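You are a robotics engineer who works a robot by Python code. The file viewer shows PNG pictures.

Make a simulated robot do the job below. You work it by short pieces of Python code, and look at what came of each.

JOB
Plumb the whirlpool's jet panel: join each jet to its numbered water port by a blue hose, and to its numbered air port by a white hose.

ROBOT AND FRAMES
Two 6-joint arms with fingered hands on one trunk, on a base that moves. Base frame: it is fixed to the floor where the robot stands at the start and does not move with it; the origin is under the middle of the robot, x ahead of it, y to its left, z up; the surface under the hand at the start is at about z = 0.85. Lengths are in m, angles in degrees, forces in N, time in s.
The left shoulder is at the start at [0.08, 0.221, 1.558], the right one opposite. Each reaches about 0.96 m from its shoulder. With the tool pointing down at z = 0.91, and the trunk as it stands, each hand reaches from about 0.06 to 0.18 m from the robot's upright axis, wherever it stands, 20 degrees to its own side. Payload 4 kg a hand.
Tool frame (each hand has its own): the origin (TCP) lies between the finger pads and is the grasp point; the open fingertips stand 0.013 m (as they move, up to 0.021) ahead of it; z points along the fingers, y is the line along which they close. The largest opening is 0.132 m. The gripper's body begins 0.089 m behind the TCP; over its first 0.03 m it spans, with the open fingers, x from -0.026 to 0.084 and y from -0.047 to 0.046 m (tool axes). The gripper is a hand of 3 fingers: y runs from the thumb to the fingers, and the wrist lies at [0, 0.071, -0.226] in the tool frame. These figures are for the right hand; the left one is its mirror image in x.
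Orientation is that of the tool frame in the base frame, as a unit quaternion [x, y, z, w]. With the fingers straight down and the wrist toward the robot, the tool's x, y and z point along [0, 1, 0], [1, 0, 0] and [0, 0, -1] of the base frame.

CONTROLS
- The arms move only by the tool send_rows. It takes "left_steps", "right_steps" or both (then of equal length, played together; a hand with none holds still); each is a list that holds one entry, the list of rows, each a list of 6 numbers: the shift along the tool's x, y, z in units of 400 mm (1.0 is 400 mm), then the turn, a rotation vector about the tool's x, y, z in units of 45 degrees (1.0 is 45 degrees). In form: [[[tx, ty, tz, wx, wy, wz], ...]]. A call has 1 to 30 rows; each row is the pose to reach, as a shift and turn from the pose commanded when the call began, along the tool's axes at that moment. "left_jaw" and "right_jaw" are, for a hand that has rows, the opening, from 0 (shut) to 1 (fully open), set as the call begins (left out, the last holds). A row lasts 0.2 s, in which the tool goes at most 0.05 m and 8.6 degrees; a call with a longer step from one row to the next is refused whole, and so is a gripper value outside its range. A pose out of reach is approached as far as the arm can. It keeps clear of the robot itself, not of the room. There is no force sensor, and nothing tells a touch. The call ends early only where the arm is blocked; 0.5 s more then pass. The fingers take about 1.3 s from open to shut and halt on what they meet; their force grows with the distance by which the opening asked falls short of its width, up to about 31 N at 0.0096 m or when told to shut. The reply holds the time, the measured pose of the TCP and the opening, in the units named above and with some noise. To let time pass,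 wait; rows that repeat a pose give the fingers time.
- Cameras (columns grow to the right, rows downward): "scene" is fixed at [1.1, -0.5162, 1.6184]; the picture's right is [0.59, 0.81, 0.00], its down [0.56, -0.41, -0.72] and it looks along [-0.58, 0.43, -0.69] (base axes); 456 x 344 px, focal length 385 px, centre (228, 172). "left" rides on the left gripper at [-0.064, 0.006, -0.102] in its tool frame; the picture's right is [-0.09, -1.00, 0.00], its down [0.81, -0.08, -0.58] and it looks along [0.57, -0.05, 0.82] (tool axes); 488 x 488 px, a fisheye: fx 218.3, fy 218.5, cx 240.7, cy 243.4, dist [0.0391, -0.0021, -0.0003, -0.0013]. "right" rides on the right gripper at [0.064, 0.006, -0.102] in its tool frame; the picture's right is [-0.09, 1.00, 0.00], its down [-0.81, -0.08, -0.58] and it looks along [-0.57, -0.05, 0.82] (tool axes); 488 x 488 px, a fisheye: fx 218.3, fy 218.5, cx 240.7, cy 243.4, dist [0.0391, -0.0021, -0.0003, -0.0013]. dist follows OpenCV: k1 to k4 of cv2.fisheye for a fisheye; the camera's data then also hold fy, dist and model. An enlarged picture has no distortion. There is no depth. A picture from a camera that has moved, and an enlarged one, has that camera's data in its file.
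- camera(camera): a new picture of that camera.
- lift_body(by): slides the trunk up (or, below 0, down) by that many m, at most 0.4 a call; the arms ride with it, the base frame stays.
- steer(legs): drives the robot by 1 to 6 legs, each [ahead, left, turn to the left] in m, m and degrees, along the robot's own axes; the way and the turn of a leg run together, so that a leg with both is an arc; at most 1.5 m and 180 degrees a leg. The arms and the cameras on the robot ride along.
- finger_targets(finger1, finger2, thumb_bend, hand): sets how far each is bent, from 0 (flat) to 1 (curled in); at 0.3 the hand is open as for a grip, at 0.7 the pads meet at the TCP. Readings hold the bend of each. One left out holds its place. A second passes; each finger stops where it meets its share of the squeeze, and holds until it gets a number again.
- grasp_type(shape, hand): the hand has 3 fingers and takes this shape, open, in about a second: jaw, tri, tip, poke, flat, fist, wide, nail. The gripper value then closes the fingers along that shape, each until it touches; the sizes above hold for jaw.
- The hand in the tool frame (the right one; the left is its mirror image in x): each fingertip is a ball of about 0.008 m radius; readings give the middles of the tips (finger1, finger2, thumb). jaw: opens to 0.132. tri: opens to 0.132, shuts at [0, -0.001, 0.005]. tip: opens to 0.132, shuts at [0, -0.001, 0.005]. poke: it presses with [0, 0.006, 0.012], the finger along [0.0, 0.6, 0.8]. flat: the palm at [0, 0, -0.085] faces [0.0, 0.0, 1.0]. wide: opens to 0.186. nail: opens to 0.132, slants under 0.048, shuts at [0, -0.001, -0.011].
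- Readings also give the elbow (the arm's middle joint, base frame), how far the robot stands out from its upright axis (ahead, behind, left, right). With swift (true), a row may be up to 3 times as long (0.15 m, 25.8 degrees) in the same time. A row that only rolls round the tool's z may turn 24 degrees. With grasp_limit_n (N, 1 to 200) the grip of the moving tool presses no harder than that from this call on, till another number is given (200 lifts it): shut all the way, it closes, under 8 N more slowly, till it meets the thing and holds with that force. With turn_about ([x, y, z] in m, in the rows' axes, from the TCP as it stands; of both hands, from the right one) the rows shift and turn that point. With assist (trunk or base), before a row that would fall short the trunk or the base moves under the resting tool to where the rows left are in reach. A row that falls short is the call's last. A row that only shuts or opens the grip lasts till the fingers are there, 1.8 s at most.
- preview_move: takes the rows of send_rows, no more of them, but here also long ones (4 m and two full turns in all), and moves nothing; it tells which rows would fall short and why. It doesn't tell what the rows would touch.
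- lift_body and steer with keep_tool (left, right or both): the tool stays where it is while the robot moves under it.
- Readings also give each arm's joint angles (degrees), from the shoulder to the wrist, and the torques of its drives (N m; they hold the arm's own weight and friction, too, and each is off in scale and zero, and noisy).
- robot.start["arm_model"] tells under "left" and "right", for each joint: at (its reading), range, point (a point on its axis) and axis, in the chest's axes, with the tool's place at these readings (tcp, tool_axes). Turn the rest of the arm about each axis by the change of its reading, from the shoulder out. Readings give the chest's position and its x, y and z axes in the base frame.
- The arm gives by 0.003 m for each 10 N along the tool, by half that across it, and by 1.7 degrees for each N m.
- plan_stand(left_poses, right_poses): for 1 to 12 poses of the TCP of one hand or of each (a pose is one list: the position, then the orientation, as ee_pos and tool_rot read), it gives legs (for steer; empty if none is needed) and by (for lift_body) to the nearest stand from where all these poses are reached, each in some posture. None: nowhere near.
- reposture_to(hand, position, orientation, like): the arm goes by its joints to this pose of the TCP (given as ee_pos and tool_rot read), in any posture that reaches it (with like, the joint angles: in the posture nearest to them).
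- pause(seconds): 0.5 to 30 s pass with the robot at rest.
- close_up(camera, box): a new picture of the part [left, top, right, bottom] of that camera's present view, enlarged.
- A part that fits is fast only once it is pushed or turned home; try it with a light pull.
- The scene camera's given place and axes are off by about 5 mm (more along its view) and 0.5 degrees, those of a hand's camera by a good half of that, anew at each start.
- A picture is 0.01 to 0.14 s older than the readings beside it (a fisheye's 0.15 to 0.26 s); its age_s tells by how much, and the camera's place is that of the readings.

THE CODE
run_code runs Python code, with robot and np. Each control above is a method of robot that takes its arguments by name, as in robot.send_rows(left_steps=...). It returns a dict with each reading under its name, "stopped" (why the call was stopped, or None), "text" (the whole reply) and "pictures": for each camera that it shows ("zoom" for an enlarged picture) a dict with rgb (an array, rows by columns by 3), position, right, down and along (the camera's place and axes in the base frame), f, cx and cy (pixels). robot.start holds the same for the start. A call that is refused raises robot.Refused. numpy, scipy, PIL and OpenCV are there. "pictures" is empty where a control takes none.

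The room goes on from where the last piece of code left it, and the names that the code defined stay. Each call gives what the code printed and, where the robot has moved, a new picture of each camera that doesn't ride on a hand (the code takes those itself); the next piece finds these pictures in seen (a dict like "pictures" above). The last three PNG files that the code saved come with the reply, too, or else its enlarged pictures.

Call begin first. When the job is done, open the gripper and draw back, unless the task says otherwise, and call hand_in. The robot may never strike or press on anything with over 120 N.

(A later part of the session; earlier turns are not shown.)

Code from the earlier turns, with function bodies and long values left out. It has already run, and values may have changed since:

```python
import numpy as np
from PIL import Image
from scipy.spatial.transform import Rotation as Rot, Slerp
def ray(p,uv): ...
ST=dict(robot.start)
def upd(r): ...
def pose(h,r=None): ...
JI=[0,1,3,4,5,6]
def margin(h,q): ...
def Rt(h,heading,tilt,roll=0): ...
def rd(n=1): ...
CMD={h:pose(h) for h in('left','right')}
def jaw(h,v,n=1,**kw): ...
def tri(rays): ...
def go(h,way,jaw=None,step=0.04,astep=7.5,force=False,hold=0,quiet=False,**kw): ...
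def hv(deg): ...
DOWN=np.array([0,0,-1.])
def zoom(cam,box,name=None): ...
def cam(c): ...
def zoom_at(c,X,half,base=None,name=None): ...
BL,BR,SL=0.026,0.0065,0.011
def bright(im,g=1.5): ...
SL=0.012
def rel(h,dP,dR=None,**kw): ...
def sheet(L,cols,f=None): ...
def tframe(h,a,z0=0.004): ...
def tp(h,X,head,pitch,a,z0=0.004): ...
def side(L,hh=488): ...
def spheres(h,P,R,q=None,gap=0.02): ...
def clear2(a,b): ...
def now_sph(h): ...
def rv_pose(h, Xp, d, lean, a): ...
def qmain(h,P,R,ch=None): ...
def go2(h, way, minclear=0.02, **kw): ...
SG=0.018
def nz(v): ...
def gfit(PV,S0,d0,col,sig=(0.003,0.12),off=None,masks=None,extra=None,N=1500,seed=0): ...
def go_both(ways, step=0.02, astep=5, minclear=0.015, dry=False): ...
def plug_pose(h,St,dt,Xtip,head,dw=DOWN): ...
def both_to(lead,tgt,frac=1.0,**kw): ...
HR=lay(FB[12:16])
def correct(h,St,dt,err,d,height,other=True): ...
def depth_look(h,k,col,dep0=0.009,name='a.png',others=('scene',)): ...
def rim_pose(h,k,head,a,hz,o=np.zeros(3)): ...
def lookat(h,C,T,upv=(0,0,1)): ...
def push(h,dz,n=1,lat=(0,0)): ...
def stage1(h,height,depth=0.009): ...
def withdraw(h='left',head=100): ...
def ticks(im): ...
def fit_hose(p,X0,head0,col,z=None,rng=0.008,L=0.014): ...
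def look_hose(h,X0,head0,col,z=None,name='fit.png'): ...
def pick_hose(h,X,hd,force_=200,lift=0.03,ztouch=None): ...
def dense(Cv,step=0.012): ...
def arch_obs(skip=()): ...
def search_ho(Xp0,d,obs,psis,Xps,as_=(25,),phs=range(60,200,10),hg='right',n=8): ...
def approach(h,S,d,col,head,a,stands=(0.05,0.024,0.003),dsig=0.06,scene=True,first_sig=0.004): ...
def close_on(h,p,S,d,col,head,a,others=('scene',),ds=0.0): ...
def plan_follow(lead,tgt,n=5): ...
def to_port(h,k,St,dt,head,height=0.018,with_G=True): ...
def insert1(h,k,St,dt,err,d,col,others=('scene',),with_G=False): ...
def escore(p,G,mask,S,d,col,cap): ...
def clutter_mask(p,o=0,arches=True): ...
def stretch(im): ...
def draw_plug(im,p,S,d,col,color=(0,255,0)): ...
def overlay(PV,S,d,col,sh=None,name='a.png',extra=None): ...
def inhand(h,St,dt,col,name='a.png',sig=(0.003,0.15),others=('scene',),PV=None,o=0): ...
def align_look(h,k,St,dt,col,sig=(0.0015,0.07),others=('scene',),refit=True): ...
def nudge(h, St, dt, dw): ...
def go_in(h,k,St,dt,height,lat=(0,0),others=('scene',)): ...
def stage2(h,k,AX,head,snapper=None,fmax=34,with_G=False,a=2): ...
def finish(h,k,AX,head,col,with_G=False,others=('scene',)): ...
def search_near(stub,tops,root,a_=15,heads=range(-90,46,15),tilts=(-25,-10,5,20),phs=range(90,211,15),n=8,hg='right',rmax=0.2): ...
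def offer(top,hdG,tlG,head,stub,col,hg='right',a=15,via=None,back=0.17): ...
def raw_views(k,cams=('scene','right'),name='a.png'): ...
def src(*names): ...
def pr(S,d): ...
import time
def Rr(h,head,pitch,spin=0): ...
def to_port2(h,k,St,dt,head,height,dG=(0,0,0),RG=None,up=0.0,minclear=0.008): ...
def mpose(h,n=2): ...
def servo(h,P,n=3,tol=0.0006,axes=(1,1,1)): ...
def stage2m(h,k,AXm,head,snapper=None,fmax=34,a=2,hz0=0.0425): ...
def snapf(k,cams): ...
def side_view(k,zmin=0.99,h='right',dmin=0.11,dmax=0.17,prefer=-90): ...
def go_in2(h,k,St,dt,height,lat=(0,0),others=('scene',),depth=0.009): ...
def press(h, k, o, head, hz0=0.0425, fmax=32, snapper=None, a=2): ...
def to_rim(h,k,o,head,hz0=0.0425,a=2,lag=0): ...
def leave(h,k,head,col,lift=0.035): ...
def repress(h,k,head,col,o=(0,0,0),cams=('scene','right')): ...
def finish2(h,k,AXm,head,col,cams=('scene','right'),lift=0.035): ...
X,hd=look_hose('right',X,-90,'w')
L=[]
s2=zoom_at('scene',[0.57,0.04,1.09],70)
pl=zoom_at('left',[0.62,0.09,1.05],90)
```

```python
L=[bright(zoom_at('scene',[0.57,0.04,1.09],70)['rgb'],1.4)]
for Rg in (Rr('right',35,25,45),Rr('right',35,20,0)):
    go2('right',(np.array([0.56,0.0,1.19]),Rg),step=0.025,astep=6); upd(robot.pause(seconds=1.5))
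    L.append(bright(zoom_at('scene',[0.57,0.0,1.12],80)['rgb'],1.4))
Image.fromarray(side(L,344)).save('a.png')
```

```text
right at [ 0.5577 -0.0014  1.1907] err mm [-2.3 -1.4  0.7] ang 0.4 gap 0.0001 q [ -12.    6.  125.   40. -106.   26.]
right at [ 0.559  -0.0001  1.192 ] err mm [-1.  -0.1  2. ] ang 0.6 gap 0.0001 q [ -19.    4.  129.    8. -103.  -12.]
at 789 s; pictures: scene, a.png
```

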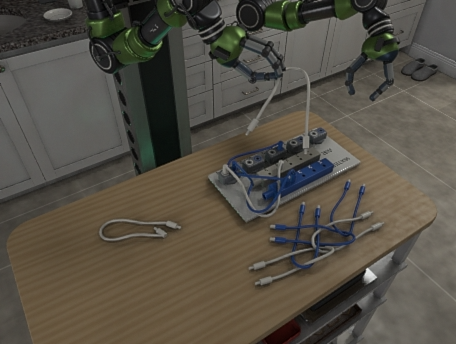

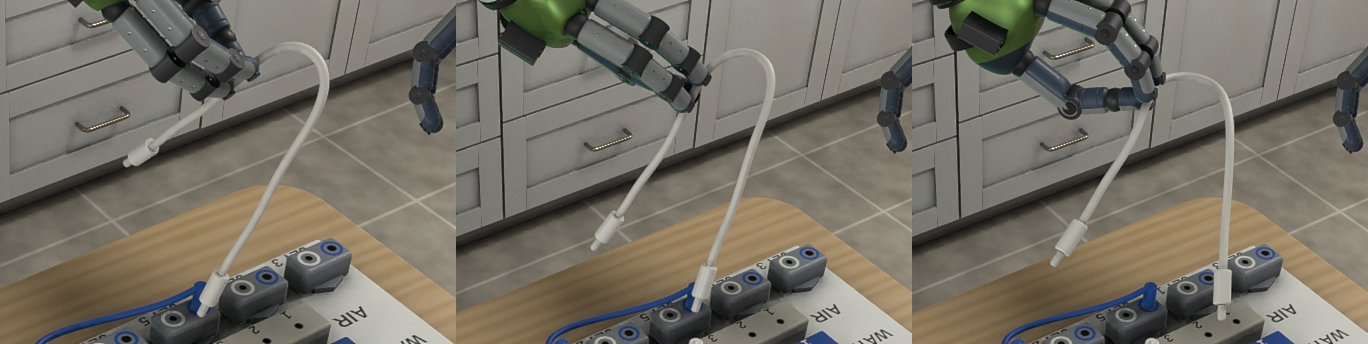

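```python
go2('right',(np.array([0.61,0.01,1.19]),Rr('right',35,20,0)),step=0.025); 
go2('left',tp('left',[0.56,0.22,1.02],112,90,35),step=0.04,jaw=0.3); upd(robot.pause(seconds=1))
s2=zoom_at('scene',[0.58,0.05,1.06],60); pl=zoom_at('left',[0.58,0.06,1.02],70)
Image.fromarray(side([ticks(bright(s2['rgb'],1.5)),ticks(bright(pl['rgb'],1.3))])).save('a.png')
```

```text
right at [0.6084 0.0098 1.1921] err mm [-1.6 -0.2  2.1] ang 0.6 gap 0.0001 q [ -18.   11.  120.    8. -101.  -13.]
left at [0.5572 0.2209 1.0247] err mm [-1.9 -1.2  1.4] ang 0.3 gap 0.0391 q [  15.    0.  110.   23.  -64. -160.]
at 793 s; pictures: scene, a.png
```

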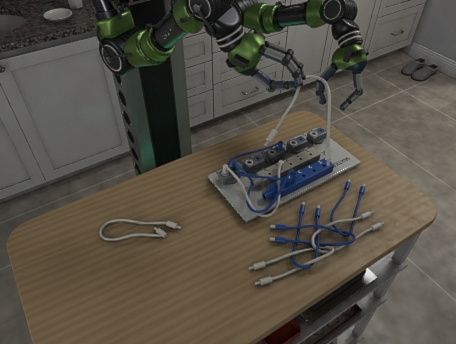

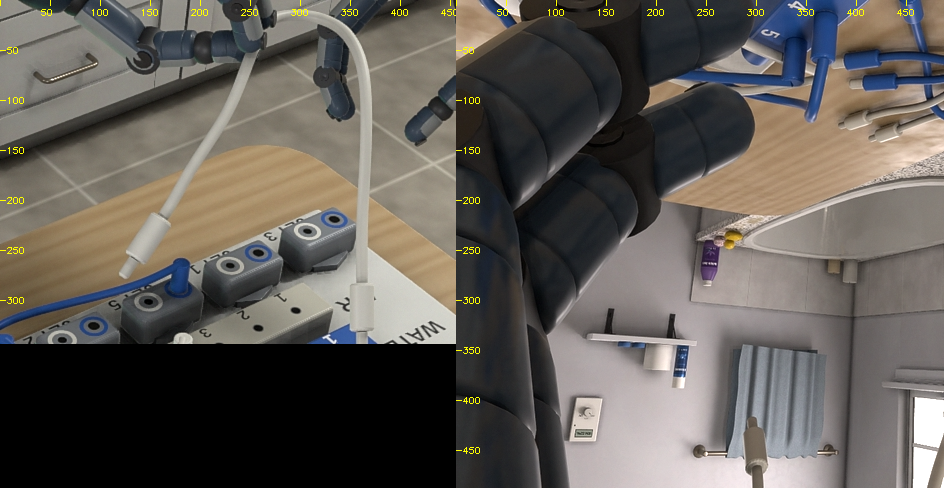

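```python
s2=zoom('scene',[290,110,370,170]); pl=cam('left')
Image.fromarray(side([ticks(bright(s2['rgb'],1.5)),ticks(bright(pl['rgb'],1.3))])).save('a.png')
```

```text
at 793 s; pictures: a.png
```

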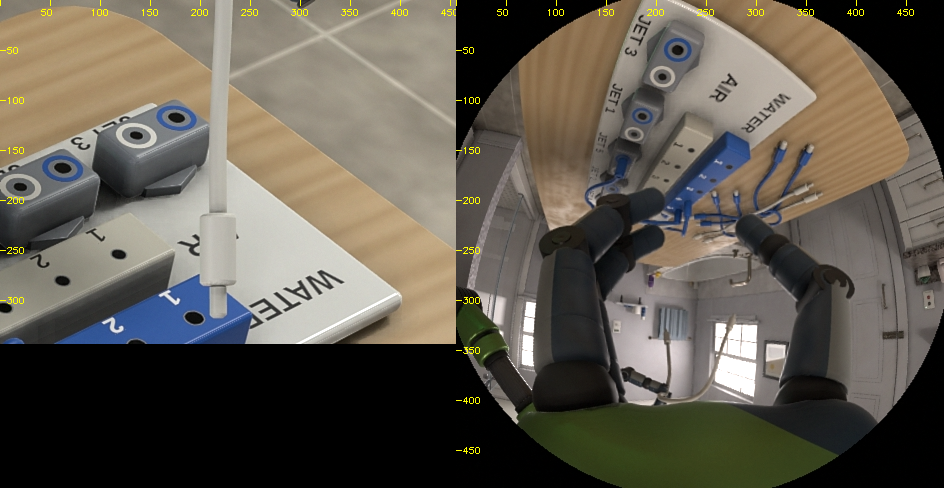

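```python
top=tri([ray(s2,(218,214)),ray(pl,(272,328))]); tip=tri([ray(s2,(218,316)),ray(pl,(277,314))]); print(top,tip)
d=nz(tip[0]-top[0]); S=tip[0]-SL*d
V=[zoom_at('left',S,41),zoom_at('scene',S,20)]
S,d,sh,q=gfit(V,S,d,'w',(0.005,0.2),off=[1e-5,0.0012]); overlay(V,S,d,'w',sh); print(S,d,q,S-pose('right')[0])
```

```text
(array([0.7267, 0.0082, 1.0901]), [0.1, 0.1]) (array([ 0.749 , -0.0092,  1.0656]), [0.1, 0.1])
[ 0.7447 -0.0042  1.0744] [ 0.587  -0.4329 -0.6841] [0.55 0.62] [ 0.1359 -0.0138 -0.1177]
at 793 s; pictures: a.png
```

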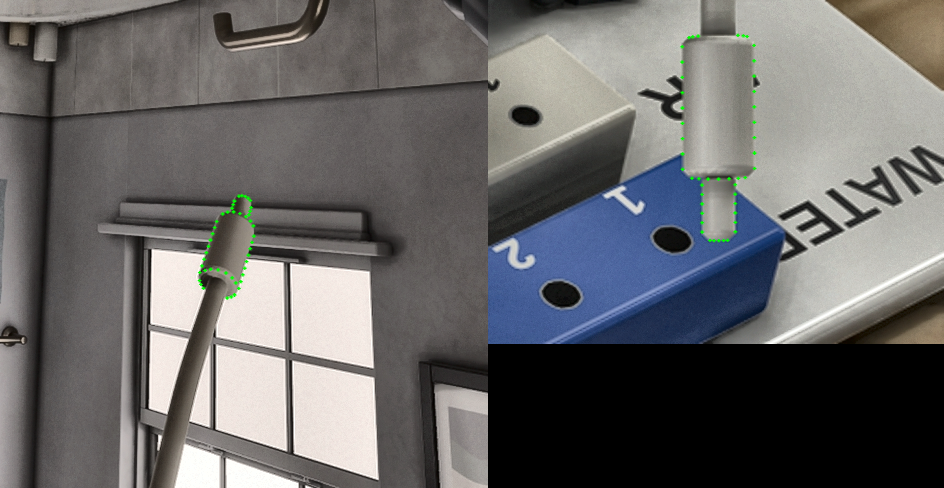

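```python
go2('left',tp('left',[0.60,0.25,1.03],110,90,35),step=0.04,jaw=0.5)
go2('right',[(np.array([0.57,0.03,1.19]),Rr('right',36,25,45)),(np.array([0.56,0.07,1.17]),Rt('right',40,62))],step=0.025,astep=6); upd(robot.pause(seconds=1.5))
s2=zoom_at('scene',[0.60,0.06,1.06],50); pl=zoom_at('left',[0.60,0.06,1.04],80)
Image.fromarray(side([ticks(bright(s2['rgb'],1.5)),ticks(bright(pl['rgb'],1.3))])).save('a.png')
```

```text
left at [0.5976 0.2516 1.0338] err mm [-1.6 -0.6  0.5] ang 0.4 gap 0.0648 q [  18.    8.  102.   27.  -66. -165.]
right at [0.5591 0.0686 1.1711] err mm [-0.9 -1.4  1.1] ang 0.4 gap 0.0001 q [-16.   5. 116.  60. -83.  56.]
at 800 s; pictures: scene, a.png
```

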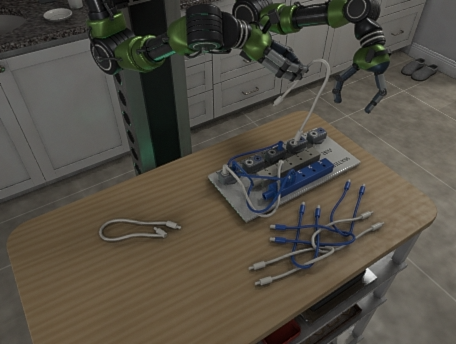

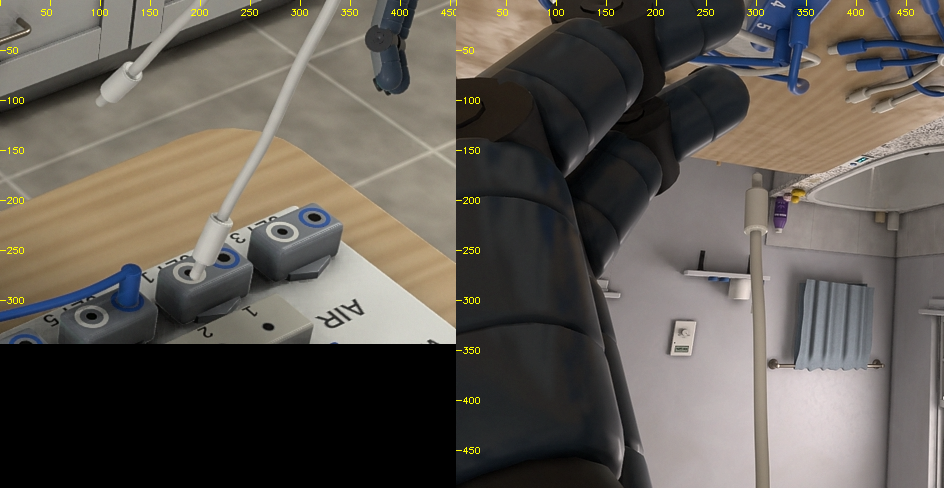

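```python
def locate(kps,col,sig=(0.005,0.2),name='a.png'):
    # kps: list of (camera, picture, top pixel, tip pixel)
    top=tri([ray(p,a) for c,p,a,b in kps]); tip=tri([ray(p,b) for c,p,a,b in kps]); print(top,tip,'len %.1f'%(1000*np.linalg.norm(top[0]-tip[0])))
    d=nz(tip[0]-top[0]); S=(tip[0]+top[0])/2+0.007*d
    V=[zoom_at(c,S-0.007*d,20 if c=='scene' else 41) for c,p,a,b in kps]
    S,d,sh,q=gfit(V,S,d,col,sig,off=[1e-5]+[0.0012]*(len(V)-1)); overlay(V,S,d,col,sh,name); print('S',S,'d',d,q,'from G',S-pose('right')[0]); return S,d
S,d=locate([('left',pl,(301,230),(301,175)),('scene',s2,(221,220),(197,277))],'w')
for HD in (95,105,115):
  for A_ in (20,32):
    P,R=rv_pose('left',S-SG*d,d,hv(HD),A_); q=qmain('left',P,R)
    print(HD,A_,np.round(q[JI]),round(margin('left',q)),round(clear2(spheres('left',P,R,q,0.03),now_sph('right')),3))
```

```text
(array([0.6138, 0.0442, 1.0443]), [0.1, 0.1]) (array([0.6124, 0.0334, 1.0107]), [0.7, 0.7]) len 35.3
S [0.6122 0.0359 1.0213] d [-0.0348 -0.3361 -0.9412] [0.59 0.61] from G [ 0.053  -0.0327 -0.1497]
95 20 [  -5.   15.   94.   25.  -64. -156.] 16 0.023
95 32 [  -1.   13.   91.   39.  -58. -160.] 12 0.043
105 20 [  -7.   13.   96.   15.  -65. -142.] 30 0.015
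105 32 [  -3.   10.   95.   28.  -56. -145.] 27 0.035
115 20 [  -9.   13.   98.    6.  -67. -130.] 42 0.006
115 32 [  -5.    8.   99.   15.  -57. -129.] 43 0.025
at 800 s; pictures: a.png
```

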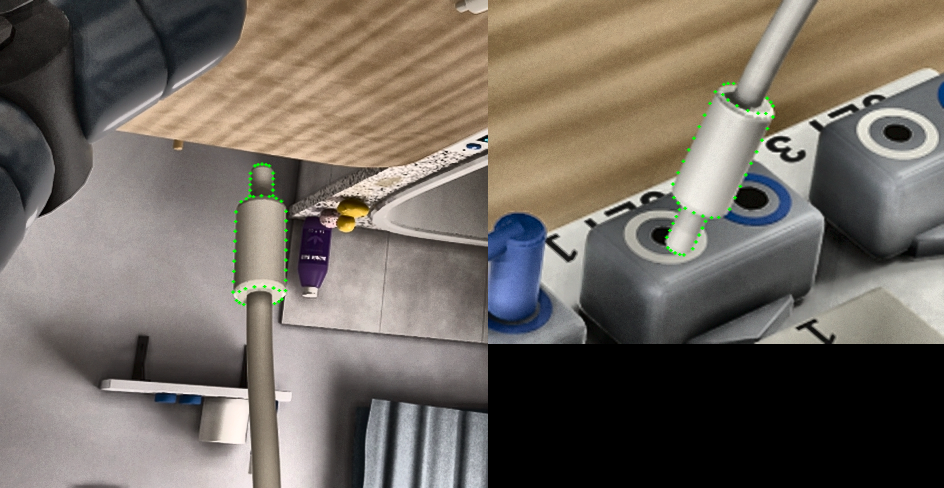

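```python
HD=103; A_=32
P,R=rv_pose('left',S-SG*d,d,hv(HD),A_)
go2('left',(P-0.085*(R@tframe('left',A_)[3]),R),step=0.03,jaw=0.25)
S,d,p=approach('left',S,d,'w',HD,A_,stands=(0.045,0.02,0.003))
```

```text
left at [0.593  0.1216 1.012 ] err mm [-1.6 -2.  -1.4] ang 0.4 gap 0.0312 q [   8.    6.   95.   39.  -59. -160.]
0.045 [0.6134 0.033  1.0215] [-0.05 -0.3  -0.95] moved [ 1.2 -2.9  0.2] [0.61 0.59]
0.02 [0.6132 0.0354 1.0198] [-0.05 -0.31 -0.95] moved [-0.3  2.4 -1.6] [0.67 0.56 0.59]
0.003 [0.6136 0.0356 1.0199] [-0.04 -0.32 -0.95] moved [0.5 0.1 0.1] [0.66 0.56 0.68]
in tool (array([0.0025, 0.0036, 0.0051]), array([-0.5122, -0.0056,  0.8589]))
at 807 s; pictures: scene, a.png
```

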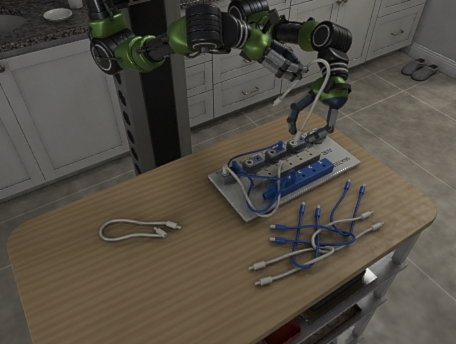

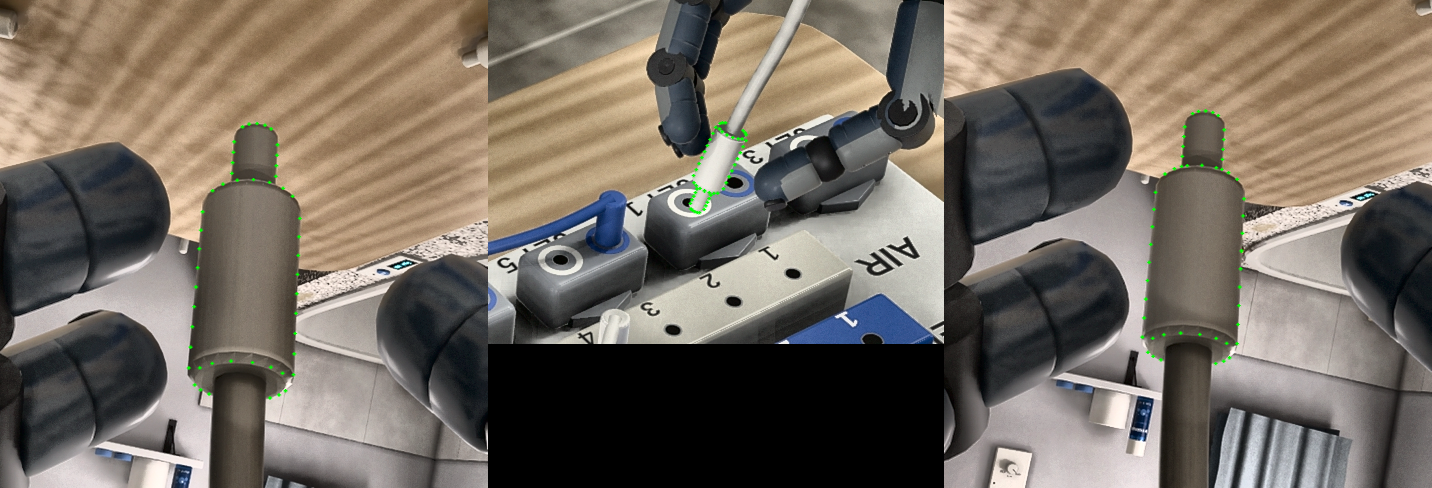

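```python
St,dt,PV=close_on('left',p,S,d,'w',HD,A_,ds=0.001)
```

```text
[[-0.0119, 0.0119, 0.0059], [0.012, 0.0064, 0.0047], [0.0, -0.0118, 0.0042]] 0.0041
in hand: shoulder [-7.5  0.5 18.9] dir [-0.403 -0.134  0.905] tip [-12.3  -1.1  29.8] a 24 s 15.7 q [0.6  0.37] sh [array([-0.6, -0.3,  0.3])]
at 812 s; pictures: scene, a.png
```

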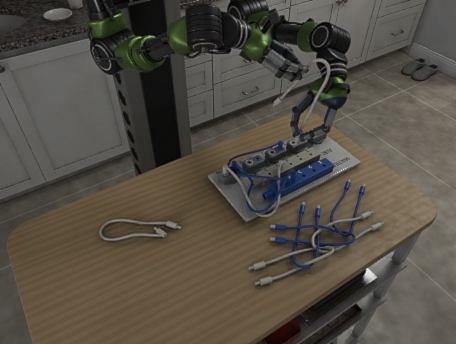

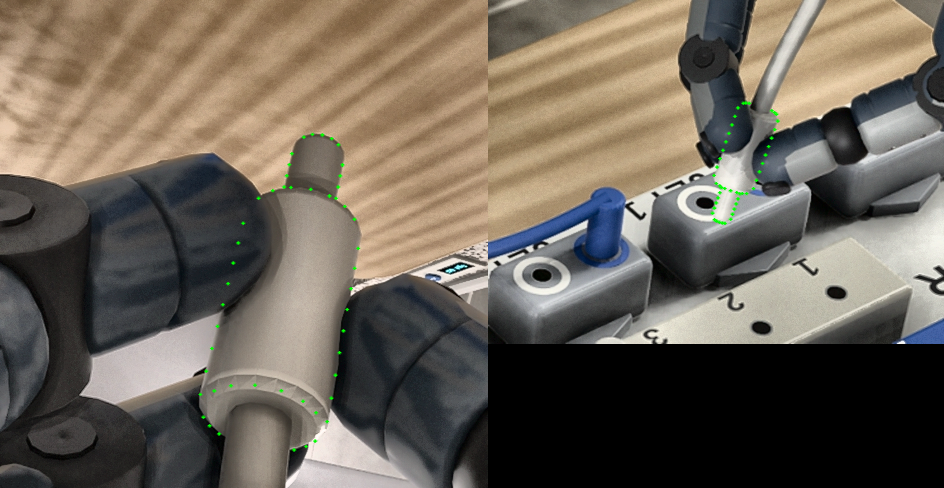

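```python
k='A5'; HD=110
to_port('left',k,St,dt,HD,height=0.045)
St,dt,PV=inhand('left',St,dt,'w',sig=(0.0015,0.07))
pl=zoom_at('left',HR[k]+[0,0,0.02],75); s2=zoom_at('scene',HR[k]+[-0.02,0,0.07],55)
Image.fromarray(side([ticks(bright(pl['rgb'],1.3)),ticks(bright(s2['rgb'],1.5))])).save('b.png')
```

```text
follow (1, array([0, 0, 0]), np.float64(0.034007018020157403), np.float64(0.1536150938538443)) [ 0.5353 -0.0321  1.107 ]
both: rows 11 clear 0.033 margin 25 {'left': [-19.0, 11.0, 92.0, -4.0, -65.0, -134.0], 'right': [4.0, -3.0, 102.0, 92.0, -90.0, 38.0]}
in hand: shoulder [-7.7  0.3 18.3] dir [-0.407 -0.124  0.905] tip [-12.6  -1.2  29.2] a 24 s 15.1 q [0.52 0.47] sh [array([-2.1, -0.5,  1.4])]
at 815 s; pictures: scene, a.png, b.png
```

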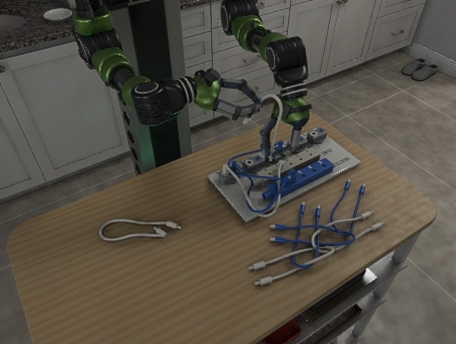

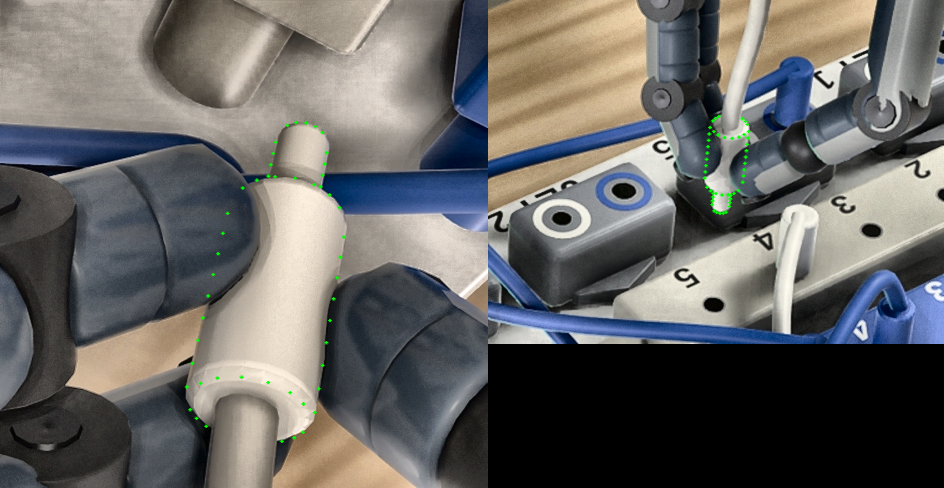

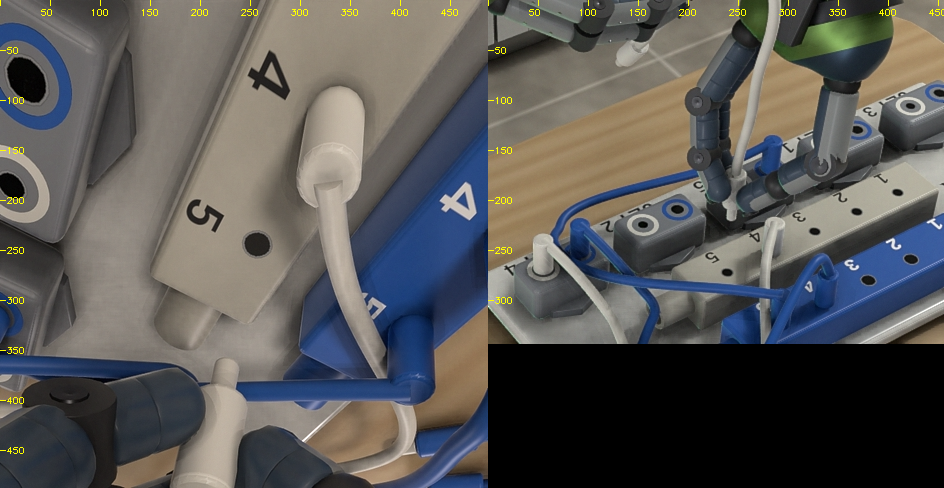

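```python
lag=(CMD['left'][0]-pose('left')[0])*[1,1,0]
both_to('left',plug_pose('left',St,dt,HR[k]+[0.001,0.0,0.014]+lag,HD),step=0.01,astep=3)
St,dt,err,d=align_look('left',k,St,dt,'w',refit=False)
```

```text
both: rows 4 clear 0.034 margin 25 {'left': [-18.0, 11.0, 87.0, -4.0, -59.0, -134.0], 'right': [4.0, -3.0, 96.0, 92.0, -90.0, 32.0]}
offset [ 1.9 -2.3  1.7] ['A3', 'A5'] own hole [ 2.  -2.3  1.7] | tip - hole mm [ 0.6  1.  14.6] tilt [-0.2 -0.4]
at 817 s; pictures: scene, a.png
```

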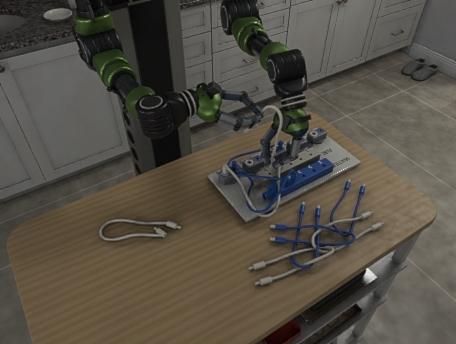

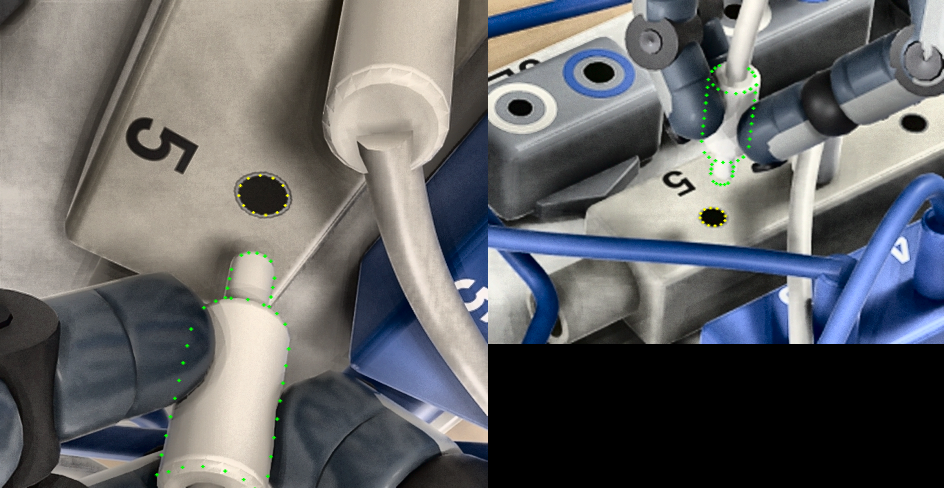

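```python
correct('left',St,dt,err,d,0.003,other=True)
St,dt,err,d=align_look('left',k,St,dt,'w',refit=False)
Image.fromarray(side([stretch(bright(zoom_at(c,HR[k]+[0,0,0.006],41 if c!='scene' else 12)['rgb'],1.3)) for c in ('left','scene')])).save('b.png')
```

```text
both: rows 2 clear 0.034 margin 25 {'left': [-19.0, 11.0, 86.0, -5.0, -57.0, -133.0], 'right': [4.0, -3.0, 94.0, 93.0, -90.0, 29.0]}
offset [1.8 0.3 0.2] ['A3'] own hole None | tip - hole mm [0.9 0.1 3. ] tilt [0.1 0.2]
at 818 s; pictures: scene, a.png, b.png
```

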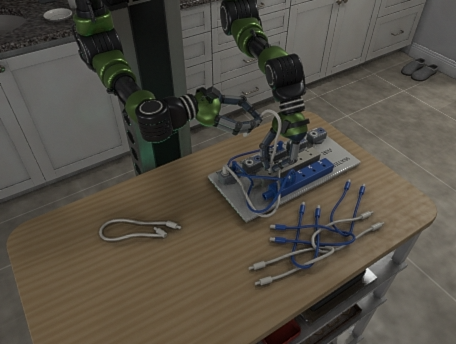

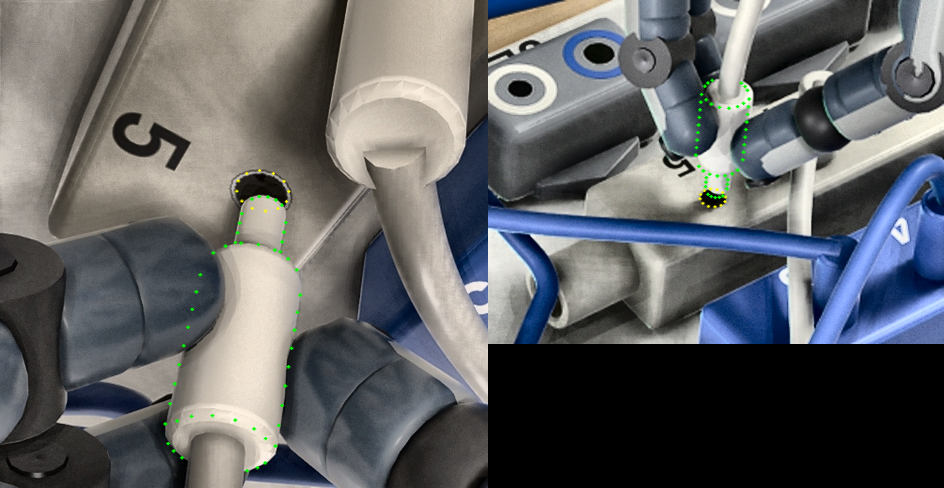

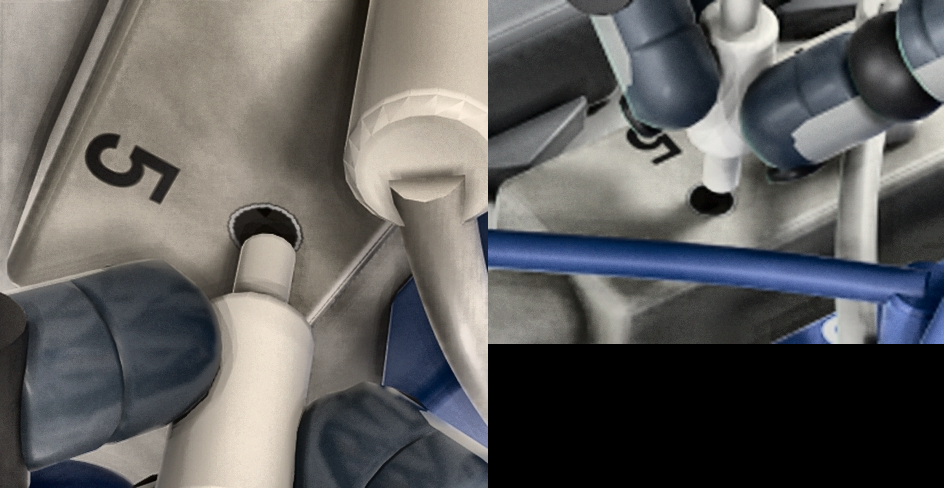

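```python
AXm=go_in2('left',k,St,dt,0.003,lat=(-0.0006,-0.0008))
```

```text
stage1 (cmd, meas, F) [(1.5, 1.7, 0.4), (4.0, 2.1, 2.1), (6.5, 4.7, 3.3), (9.0, 6.7, 4.6)]
axis (measured) [ 0.  -2.1  0.6]
at 823 s; pictures: scene, b.png
```

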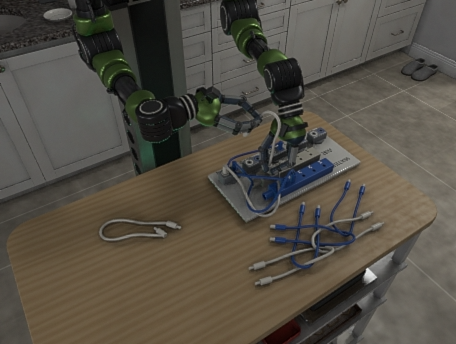

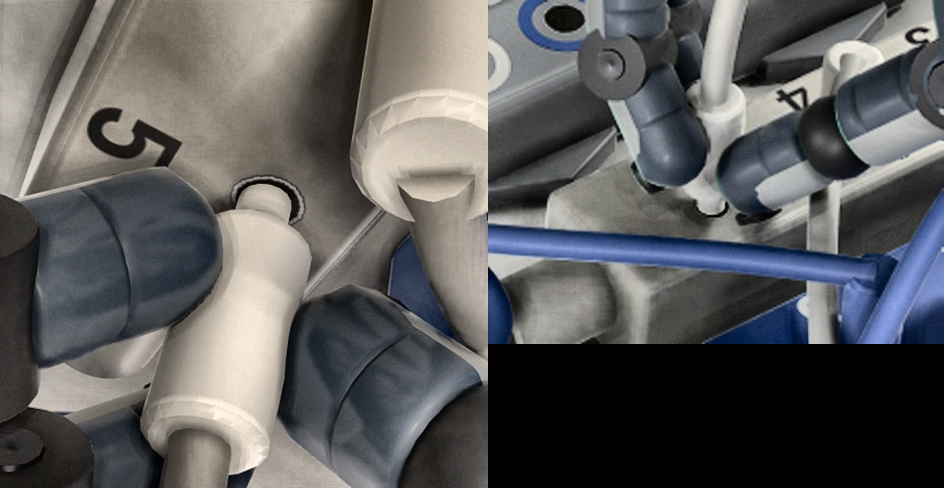

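```python
def finish2(h,k,AXm,head,col,cams=('scene','right'),lift=0.035,with_G=False):
    sn=snapf(k,cams); o=np.clip((AXm-HR[k])*0.5,-0.0012,0.0012); og='left' if h=='right' else 'right'
    push(h,-0.003); jaw(h,0.016/0.132)
    P,R=CMD[h]; go(h,(P+[0,0,0.012],R),quiet=True,step=0.008)
    lag=(P-pose(h)[0])*[0.7,0.7,0]
    if with_G:
        P,R=rim_pose(h,k,head,2,0.0425,o*[1,1,0]); q=qmain(h,P,R)
        sl=[spheres(h,P+[0,0,z],R,q,0.016) for z in(-0.012,0.01,lift)]; Pg,Rg=CMD[og]; aw=-hv(head)
        for s in np.arange(0,0.07,0.01):
            sg=spheres(og,Pg+s*aw-[0,0,0.012+s/3],Rg,ST[og+'_joint angles'],0)
            if min(clear2(x,sg) for x in sl)>0.016: break
        print('G aside',s); go_both([{h:(P+lag,R),og:(Pg+s*aw-[0,0,0.012+s/3],Rg)}],step=0.008,astep=4,minclear=0.005)
    to_rim(h,k,o,head,lag=lag)
    L=press(h,k,o,head,snapper=sn); Image.fromarray(sheet(L+[sn()],2 if len(cams)>1 else 3,0.7)).save('b.png')
    if with_G:
        P,R=CMD[h]; go2(h,[(P+0.012*hv(head)+[0,0,0.012],R),(P+0.04*hv(head)+[0,0,0.03],R)],step=0.012,minclear=0.0,quiet=True); rd()
        return depth_look(h,k,col,dep0=0.0115)
    return leave(h,k,head,col,lift)
S,d,PV=finish2('left',k,AXm,HD,'w',cams=('scene',),with_G=True)
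```

```text
G aside 0.05
both: rows 8 clear 0.026 margin 18 {'left': [-29.0, 17.0, 81.0, -30.0, -71.0, -127.0], 'right': [11.0, 1.0, 84.0, 92.0, -97.0, 24.0]}
servo [-1.1  0.5 -0.9]
press (tips above face, F, x, y) [(38.0, 9.0, -0.5, -0.2), (36.7, 14.0, 1.1, -0.5), (35.5, 16.0, 1.2, 0.6), (34.9, 18.0, -0.9, 0.1), (34.8, 23.0, 1.0, -0.8), (29.4, 12.0, -0.4, 0.8), (29.2, 17.0, -0.6, 0.6), (29.0, 22.0, -0.2, 0.7)]
A5 shoulder above face 0.1 mm tilt [0.8 0.9] [0.54 0.44] ['A3', 'J2w']
at 843 s; pictures: scene, b.png, a.png
```

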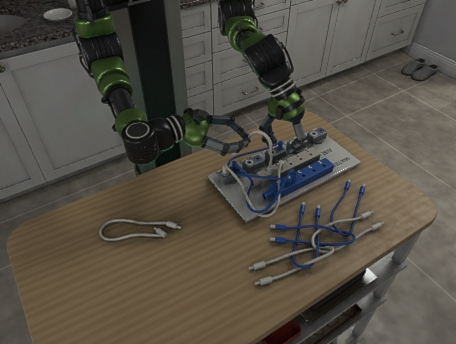

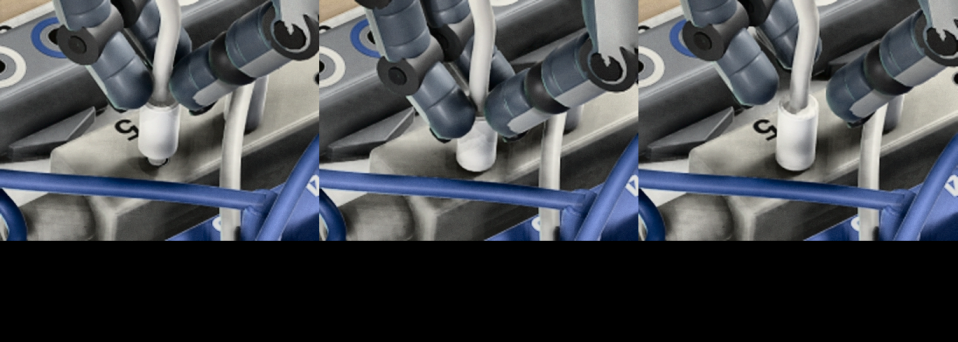

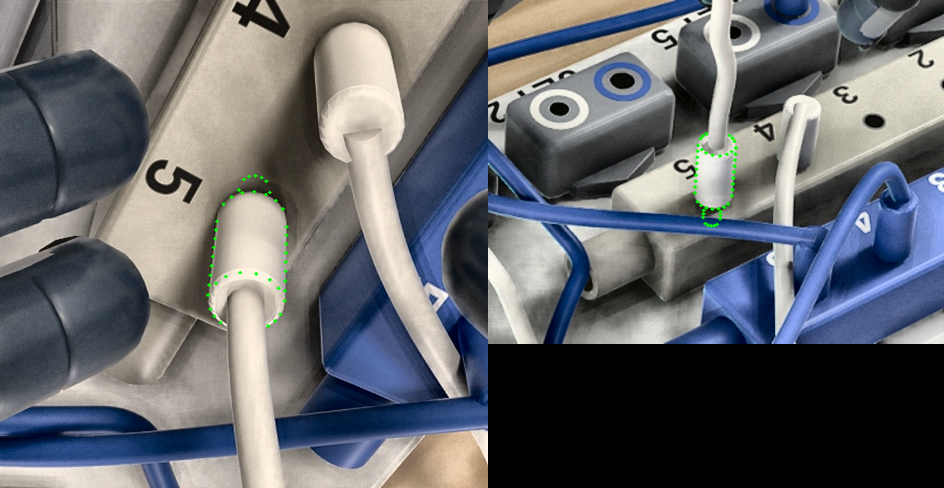

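```python
P,R=CMD['left']; go2('left',[(P+0.04*hv(HD)+[0,0,0.04],R),tp('left',[0.47,0.11,1.02],100,90,35)],step=0.03,jaw=0.6)
upd(robot.pause(seconds=1))
Pg,Rg=pose('right'); print(Pg,Rg)
s2=zoom_at('scene',Pg+[-0.02,0.02,-0.03],50); pl=zoom_at('left',Pg-0.12*Rg[:,0],80)
Image.fromarray(side([ticks(bright(s2['rgb'],1.5)),ticks(bright(pl['rgb'],1.3))])).save('a.png')
```

```text
left at [0.4696 0.1122 1.0239] err mm [-0.  -0.1  0.6] ang 0.5 gap 0.0783 q [   1.  -12.  122.   22.  -64. -159.]
[ 0.5512 -0.078   1.0346] [[ 0.4574  0.6348  0.6228]
 [-0.072  -0.6716  0.7374]
 [ 0.8864 -0.3821 -0.2615]]
at 846 s; pictures: scene, a.png
```

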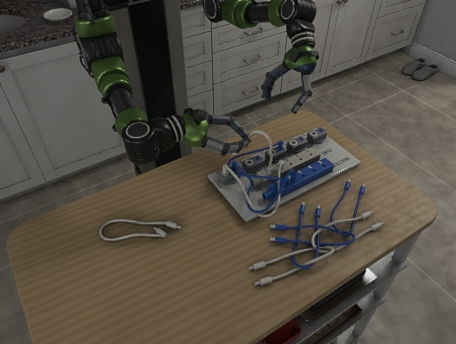

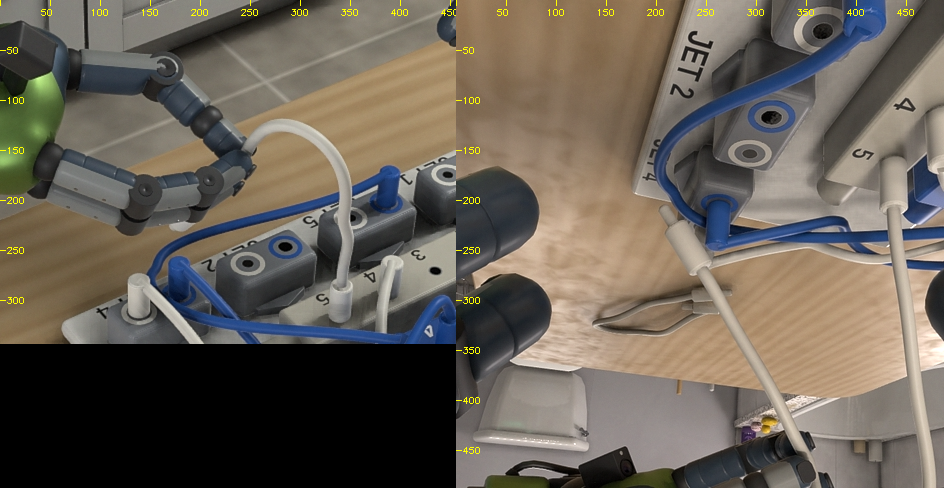

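```python
tip=tri([ray(s2,(180,227)),ray(pl,(210,207))]); print(tip)
d=nz(tip[0]-Pg); S=tip[0]-SL*d
V=[zoom_at('left',S,41)]
S,d,sh,q=gfit(V,S,d,'w',(0.003,0.1)); overlay(V,S,d,'w',sh); print(S,d,q,'in G',Rg.T@(S-Pg),Rg.T@d)
def stub_model(Pg,Rg,L,ks=0.22,kd=0.40):
    x=-Rg[:,0]; dp=DOWN-x*(DOWN@x); top=Pg+0.005*Rg[:,2]+L*nz(x+ks*dp); d=nz(x+kd*dp); return top+BL*d,d
print(stub_model(Pg,Rg,0.113))
def search_stub(L,root,Rg0,tops,n=10,a=32):
    out=[]; rs=np.random.RandomState(0); ao=arch_obs(); t0=time.time()
    while time.time()-t0<25:
        rv=rs.randn(3); rv*=np.radians(rs.uniform(0,80))/np.linalg.norm(rv); Rg=Rot.from_rotvec(rv).as_matrix()@Rg0
        S,d=stub_model(np.zeros(3),Rg,L); tl=np.degrees(np.arccos(-d[2]))
        if tl>50: continue
        S_=np.array(tops[rs.randint(len(tops))]); Pg=S_-S
        teth=np.linalg.norm(Pg+0.05*Rg[:,0]-(HR[root]+[0,0,0.075]))
        if teth>0.135: continue
        qg=qmain('right',Pg,Rg)
        if qg is None or margin('right',qg)<8: continue
        sg=spheres('right',Pg,Rg,qg,0)
        for ph in (80,100,120,140):
            P,R=rv_pose('left',S_-SG*d,d,hv(ph),a); q=qmain('left',P,R)
            if q is None or margin('left',q)<8 or q[6]>0: continue
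            sl=spheres('left',P,R,q,0.03); c=clear2(sl,sg); ca=clear2(sl,ao)
            out.append((round(min(c,0.035)+min(ca,0.015)-0.00012*np.degrees(np.linalg.norm(rv))-0.0002*tl-0.1*max(0,teth-0.11),4),S_.tolist(),np.round(Pg,3).tolist(),np.round(np.degrees(rv)).tolist(),ph,np.round(d,2).tolist(),np.round([c,ca,teth],3).tolist(),round(margin('right',qg)),round(margin('left',q)),Pg,Rg))
    out.sort(key=lambda o:-o[0])
    for o in out[:n]: print(o[:9])
    return out
OUT=search_stub(0.113,'A5',Rg,[(0.50,0.0,0.95),(0.48,0.0,0.95),(0.52,0.03,0.95),(0.46,-0.02,0.94),(0.50,0.03,0.97),(0.48,-0.03,0.95)])
```

```text
(array([ 0.4713, -0.0448,  0.9152]), [1.0, 1.0])
[ 0.4763 -0.0498  0.9232] [-0.6048  0.0546 -0.7945] [0.64] in G [-0.135  -0.0239  0.0033] [-0.9848 -0.117  -0.1286]
(array([ 0.5054, -0.0666,  0.9035]), array([-0.2903,  0.0457, -0.9559]))
(np.float64(0.027), [0.52, 0.03, 0.95], [0.599, -0.024, 1.05], [33.0, 16.0, 7.0], 120, [-0.52, 0.31, -0.8], [0.026, 0.029, 0.135], 12, 24)
(np.float64(0.0269), [0.48, 0.0, 0.95], [0.565, -0.054, 1.046], [34.0, 19.0, 9.0], 120, [-0.56, 0.31, -0.77], [0.027, 0.037, 0.131], 9, 20)
(np.float64(0.0266), [0.52, 0.03, 0.95], [0.601, -0.031, 1.045], [36.0, 18.0, 4.0], 120, [-0.53, 0.36, -0.76], [0.027, 0.028, 0.133], 14, 23)
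(np.float64(0.0265), [0.48, 0.0, 0.95], [0.564, -0.039, 1.054], [25.0, 19.0, 9.0], 120, [-0.54, 0.22, -0.81], [0.025, 0.037, 0.131], 13, 23)
(np.float64(0.0264), [0.48, 0.0, 0.95], [0.56, -0.052, 1.051], [30.0, 18.0, 5.0], 120, [-0.52, 0.3, -0.8], [0.025, 0.038, 0.135], 14, 22)
(np.float64(0.0264), [0.48, 0.0, 0.95], [0.567, -0.065, 1.036], [40.0, 22.0, 5.0], 120, [-0.58, 0.39, -0.71], [0.028, 0.037, 0.131], 10, 18)
(np.float64(0.0262), [0.46, -0.02, 0.94], [0.548, -0.068, 1.036], [28.0, 23.0, 5.0], 120, [-0.58, 0.28, -0.77], [0.025, 0.021, 0.128], 13, 20)
(np.float64(0.0262), [0.46, -0.02, 0.94], [0.545, -0.056, 1.044], [21.0, 21.0, 8.0], 120, [-0.55, 0.2, -0.81], [0.024, 0.022, 0.126], 13, 23)
(np.float64(0.0261), [0.52, 0.03, 0.95], [0.608, -0.024, 1.043], [32.0, 22.0, 5.0], 120, [-0.58, 0.32, -0.75], [0.026, 0.026, 0.132], 17, 22)
(np.float64(0.0261), [0.48, 0.0, 0.95], [0.56, -0.03, 1.06], [19.0, 17.0, 11.0], 120, [-0.51, 0.16, -0.85], [0.023, 0.037, 0.133], 13, 25)
at 846 s; pictures: a.png
```

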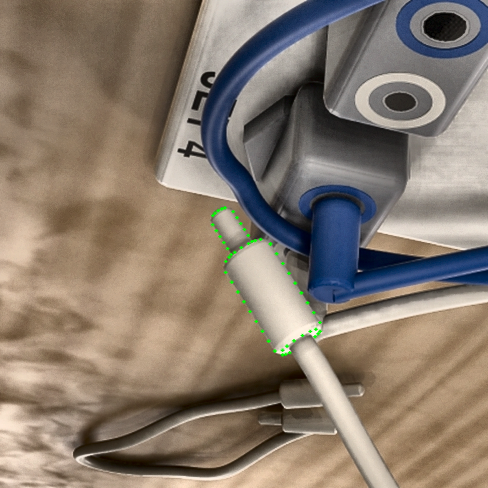

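```python
Sg,dg=Rg.T@(S-Pg),Rg.T@d
Rg1=Rot.from_rotvec(np.radians([18,-3,0])).as_matrix()@CMD['right'][1]; d1=Rg1@dg; S1=np.array([0.50,0.012,0.955]); Pg1=S1-Rg1@Sg
print(Pg1,d1,np.linalg.norm(Pg1+0.05*Rg1[:,0]-(HR['A5']+[0,0,0.075])),margin('right',qmain('right',Pg1,Rg1)))
for HD in (100,110,120,130):
    P,R=rv_pose('left',S1-SG*d1,d1,hv(HD),32); q=qmain('left',P,R)
    print(HD,np.round(q[JI]),round(margin('left',q)),round(clear2(spheres('left',P,R,q,0.03),spheres('right',Pg1,Rg1,qmain('right',Pg1,Rg1),0)),3))
HD=118; P,R=rv_pose('left',S1-SG*d1,d1,hv(HD),32)
go2('left',(P-0.085*(R@tframe('left',32)[3])+[0,0,0.01],R),step=0.03,jaw=0.3)
go2('right',[(CMD['right'][0]+[0,0,0.02],CMD['right'][1]),(Pg1,Rg1)],step=0.012,astep=4); upd(robot.pause(seconds=1))
s2=zoom_at('scene',S1,35); pl=zoom_at('left',S1-0.007*d1,60)
Image.fromarray(side([ticks(bright(s2['rgb'],1.5)),ticks(bright(pl['rgb'],1.3))])).save('a.png')
```

```text
[ 0.5701 -0.0499  1.0554] [-0.5692  0.3021 -0.7647] 0.1464878072746424 17.814678282452604
100 [ -19.   23.   77.    3.  -91. -146.] 24 0.03
110 [ -21.   21.   81.   -5.  -92. -138.] 23 0.028
120 [ -24.   20.   83.  -13.  -94. -129.] 21 0.026
130 [ -27.   19.   84.  -22.  -97. -120.] 18 0.021
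left at [0.4969 0.0793 1.0237] err mm [-1.  -2.1  1.8] ang 0.2 gap 0.0399 q [ -16.   15.  100.  -10. -104. -140.]
right at [ 0.5704 -0.0491  1.0572] err mm [0.3 0.8 1.8] ang 0.4 gap 0.0001 q [  6.   5.  71. 110. -97.  14.]
at 851 s; pictures: scene, a.png
```

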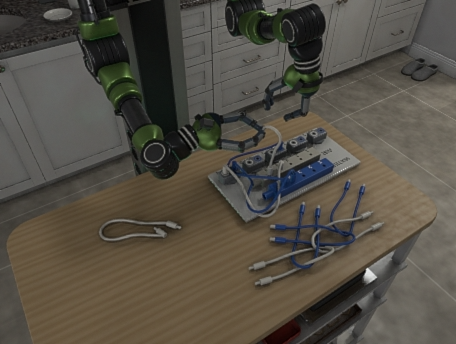

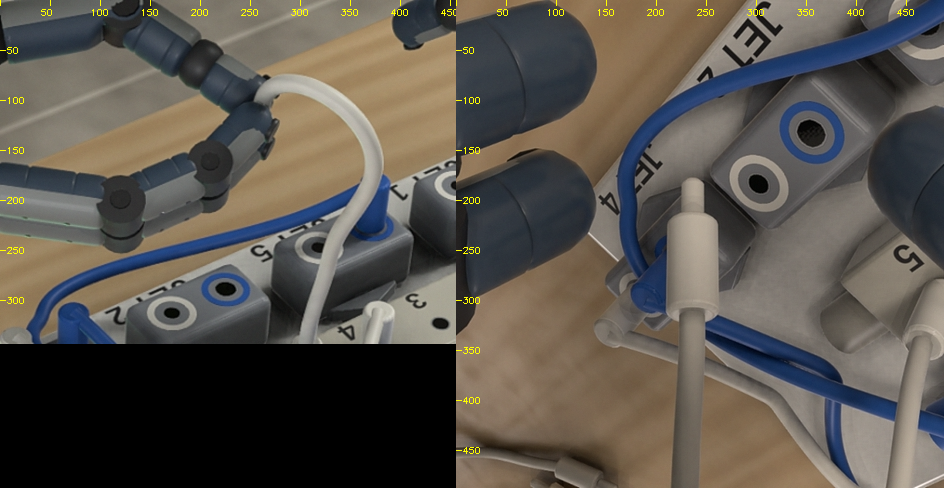

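```python
S,d,sh,q=gfit([pl],S1,d1,'w',(0.005,0.08),N=3000); print(S,d,q)
S,d,p=approach('left',S,d,'w',HD,32,stands=(0.05,0.028,0.012,0.003),dsig=0.05,scene=False)
print(clear2(now_sph('left'),now_sph('right')))
```

```text
[0.4983 0.0037 0.9504] [-0.602   0.2253 -0.7661] [0.72]
0.05 [0.4967 0.004  0.9508] [-0.59  0.22 -0.78] moved [-1.6  0.3  0.4] [0.7]
0.028 [0.4981 0.0034 0.9507] [-0.59  0.22 -0.78] moved [ 1.4 -0.6 -0.1] [0.65 0.69]
0.012 [0.497  0.003  0.9509] [-0.59  0.21 -0.78] moved [-1.1 -0.4  0.2] [0.49 0.64]
0.003 [0.4976 0.0045 0.9507] [-0.58  0.21 -0.78] moved [ 0.6  1.6 -0.3] [0.52 0.51]
in tool (array([0.0031, 0.0035, 0.0039]), array([-0.5232,  0.0028,  0.8522]))
0.03180413720758091
at 859 s; pictures: scene, a.png
```

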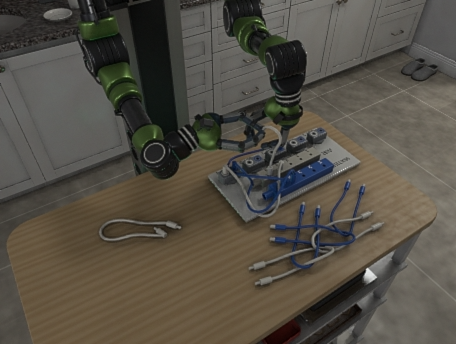

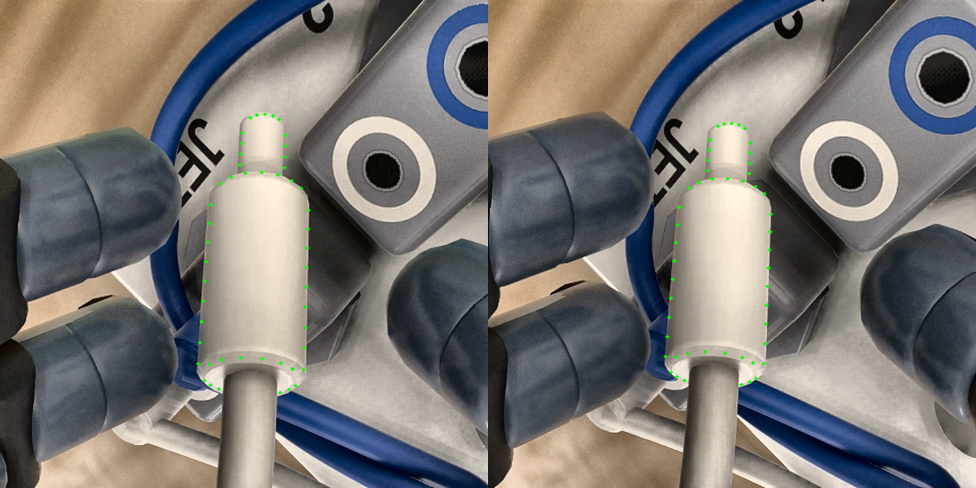

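```python
St,dt,PV=close_on('left',p,S,d,'w',HD,32,others=(),ds=0.001)
jaw('right',0.16,n=4)
P,R=CMD['right']; go2('right',[(P-0.03*R[:,2],R),(P-0.08*R[:,2]+[0,-0.02,0.02],R)],step=0.012,minclear=0.0)
St,dt,PV=inhand('left',St,dt,'w',name='b.png',sig=(0.003,0.15))
s2=zoom_at('scene',[0.54,0.0,0.98],45); Image.fromarray(ticks(bright(s2['rgb'],1.5))).save('c.png')
```

```text
[[-0.0125, 0.0114, 0.0056], [0.0116, 0.0059, 0.0041], [0.001, -0.01, 0.0042]] 0.0028
in hand: shoulder [-7.5  0.  17.7] dir [-0.381 -0.158  0.911] tip [-12.1  -1.9  28.6] a 23 s 14.3 q [0.61] sh []
right at [ 0.5176 -0.1331  1.0751] err mm [-2.4 -0.8  0.6] ang 0.4 gap 0.023 q [  20.   -1.   82.  109. -109.   23.]
in hand: shoulder [-7.3 -0.4 17.3] dir [-0.368 -0.154  0.917] tip [-11.7  -2.3  28.3] a 22 s 13.7 q [0.58 0.32] sh [array([-1. , -0.1,  0.8])]
at 868 s; pictures: scene, a.png, b.png, c.png
```

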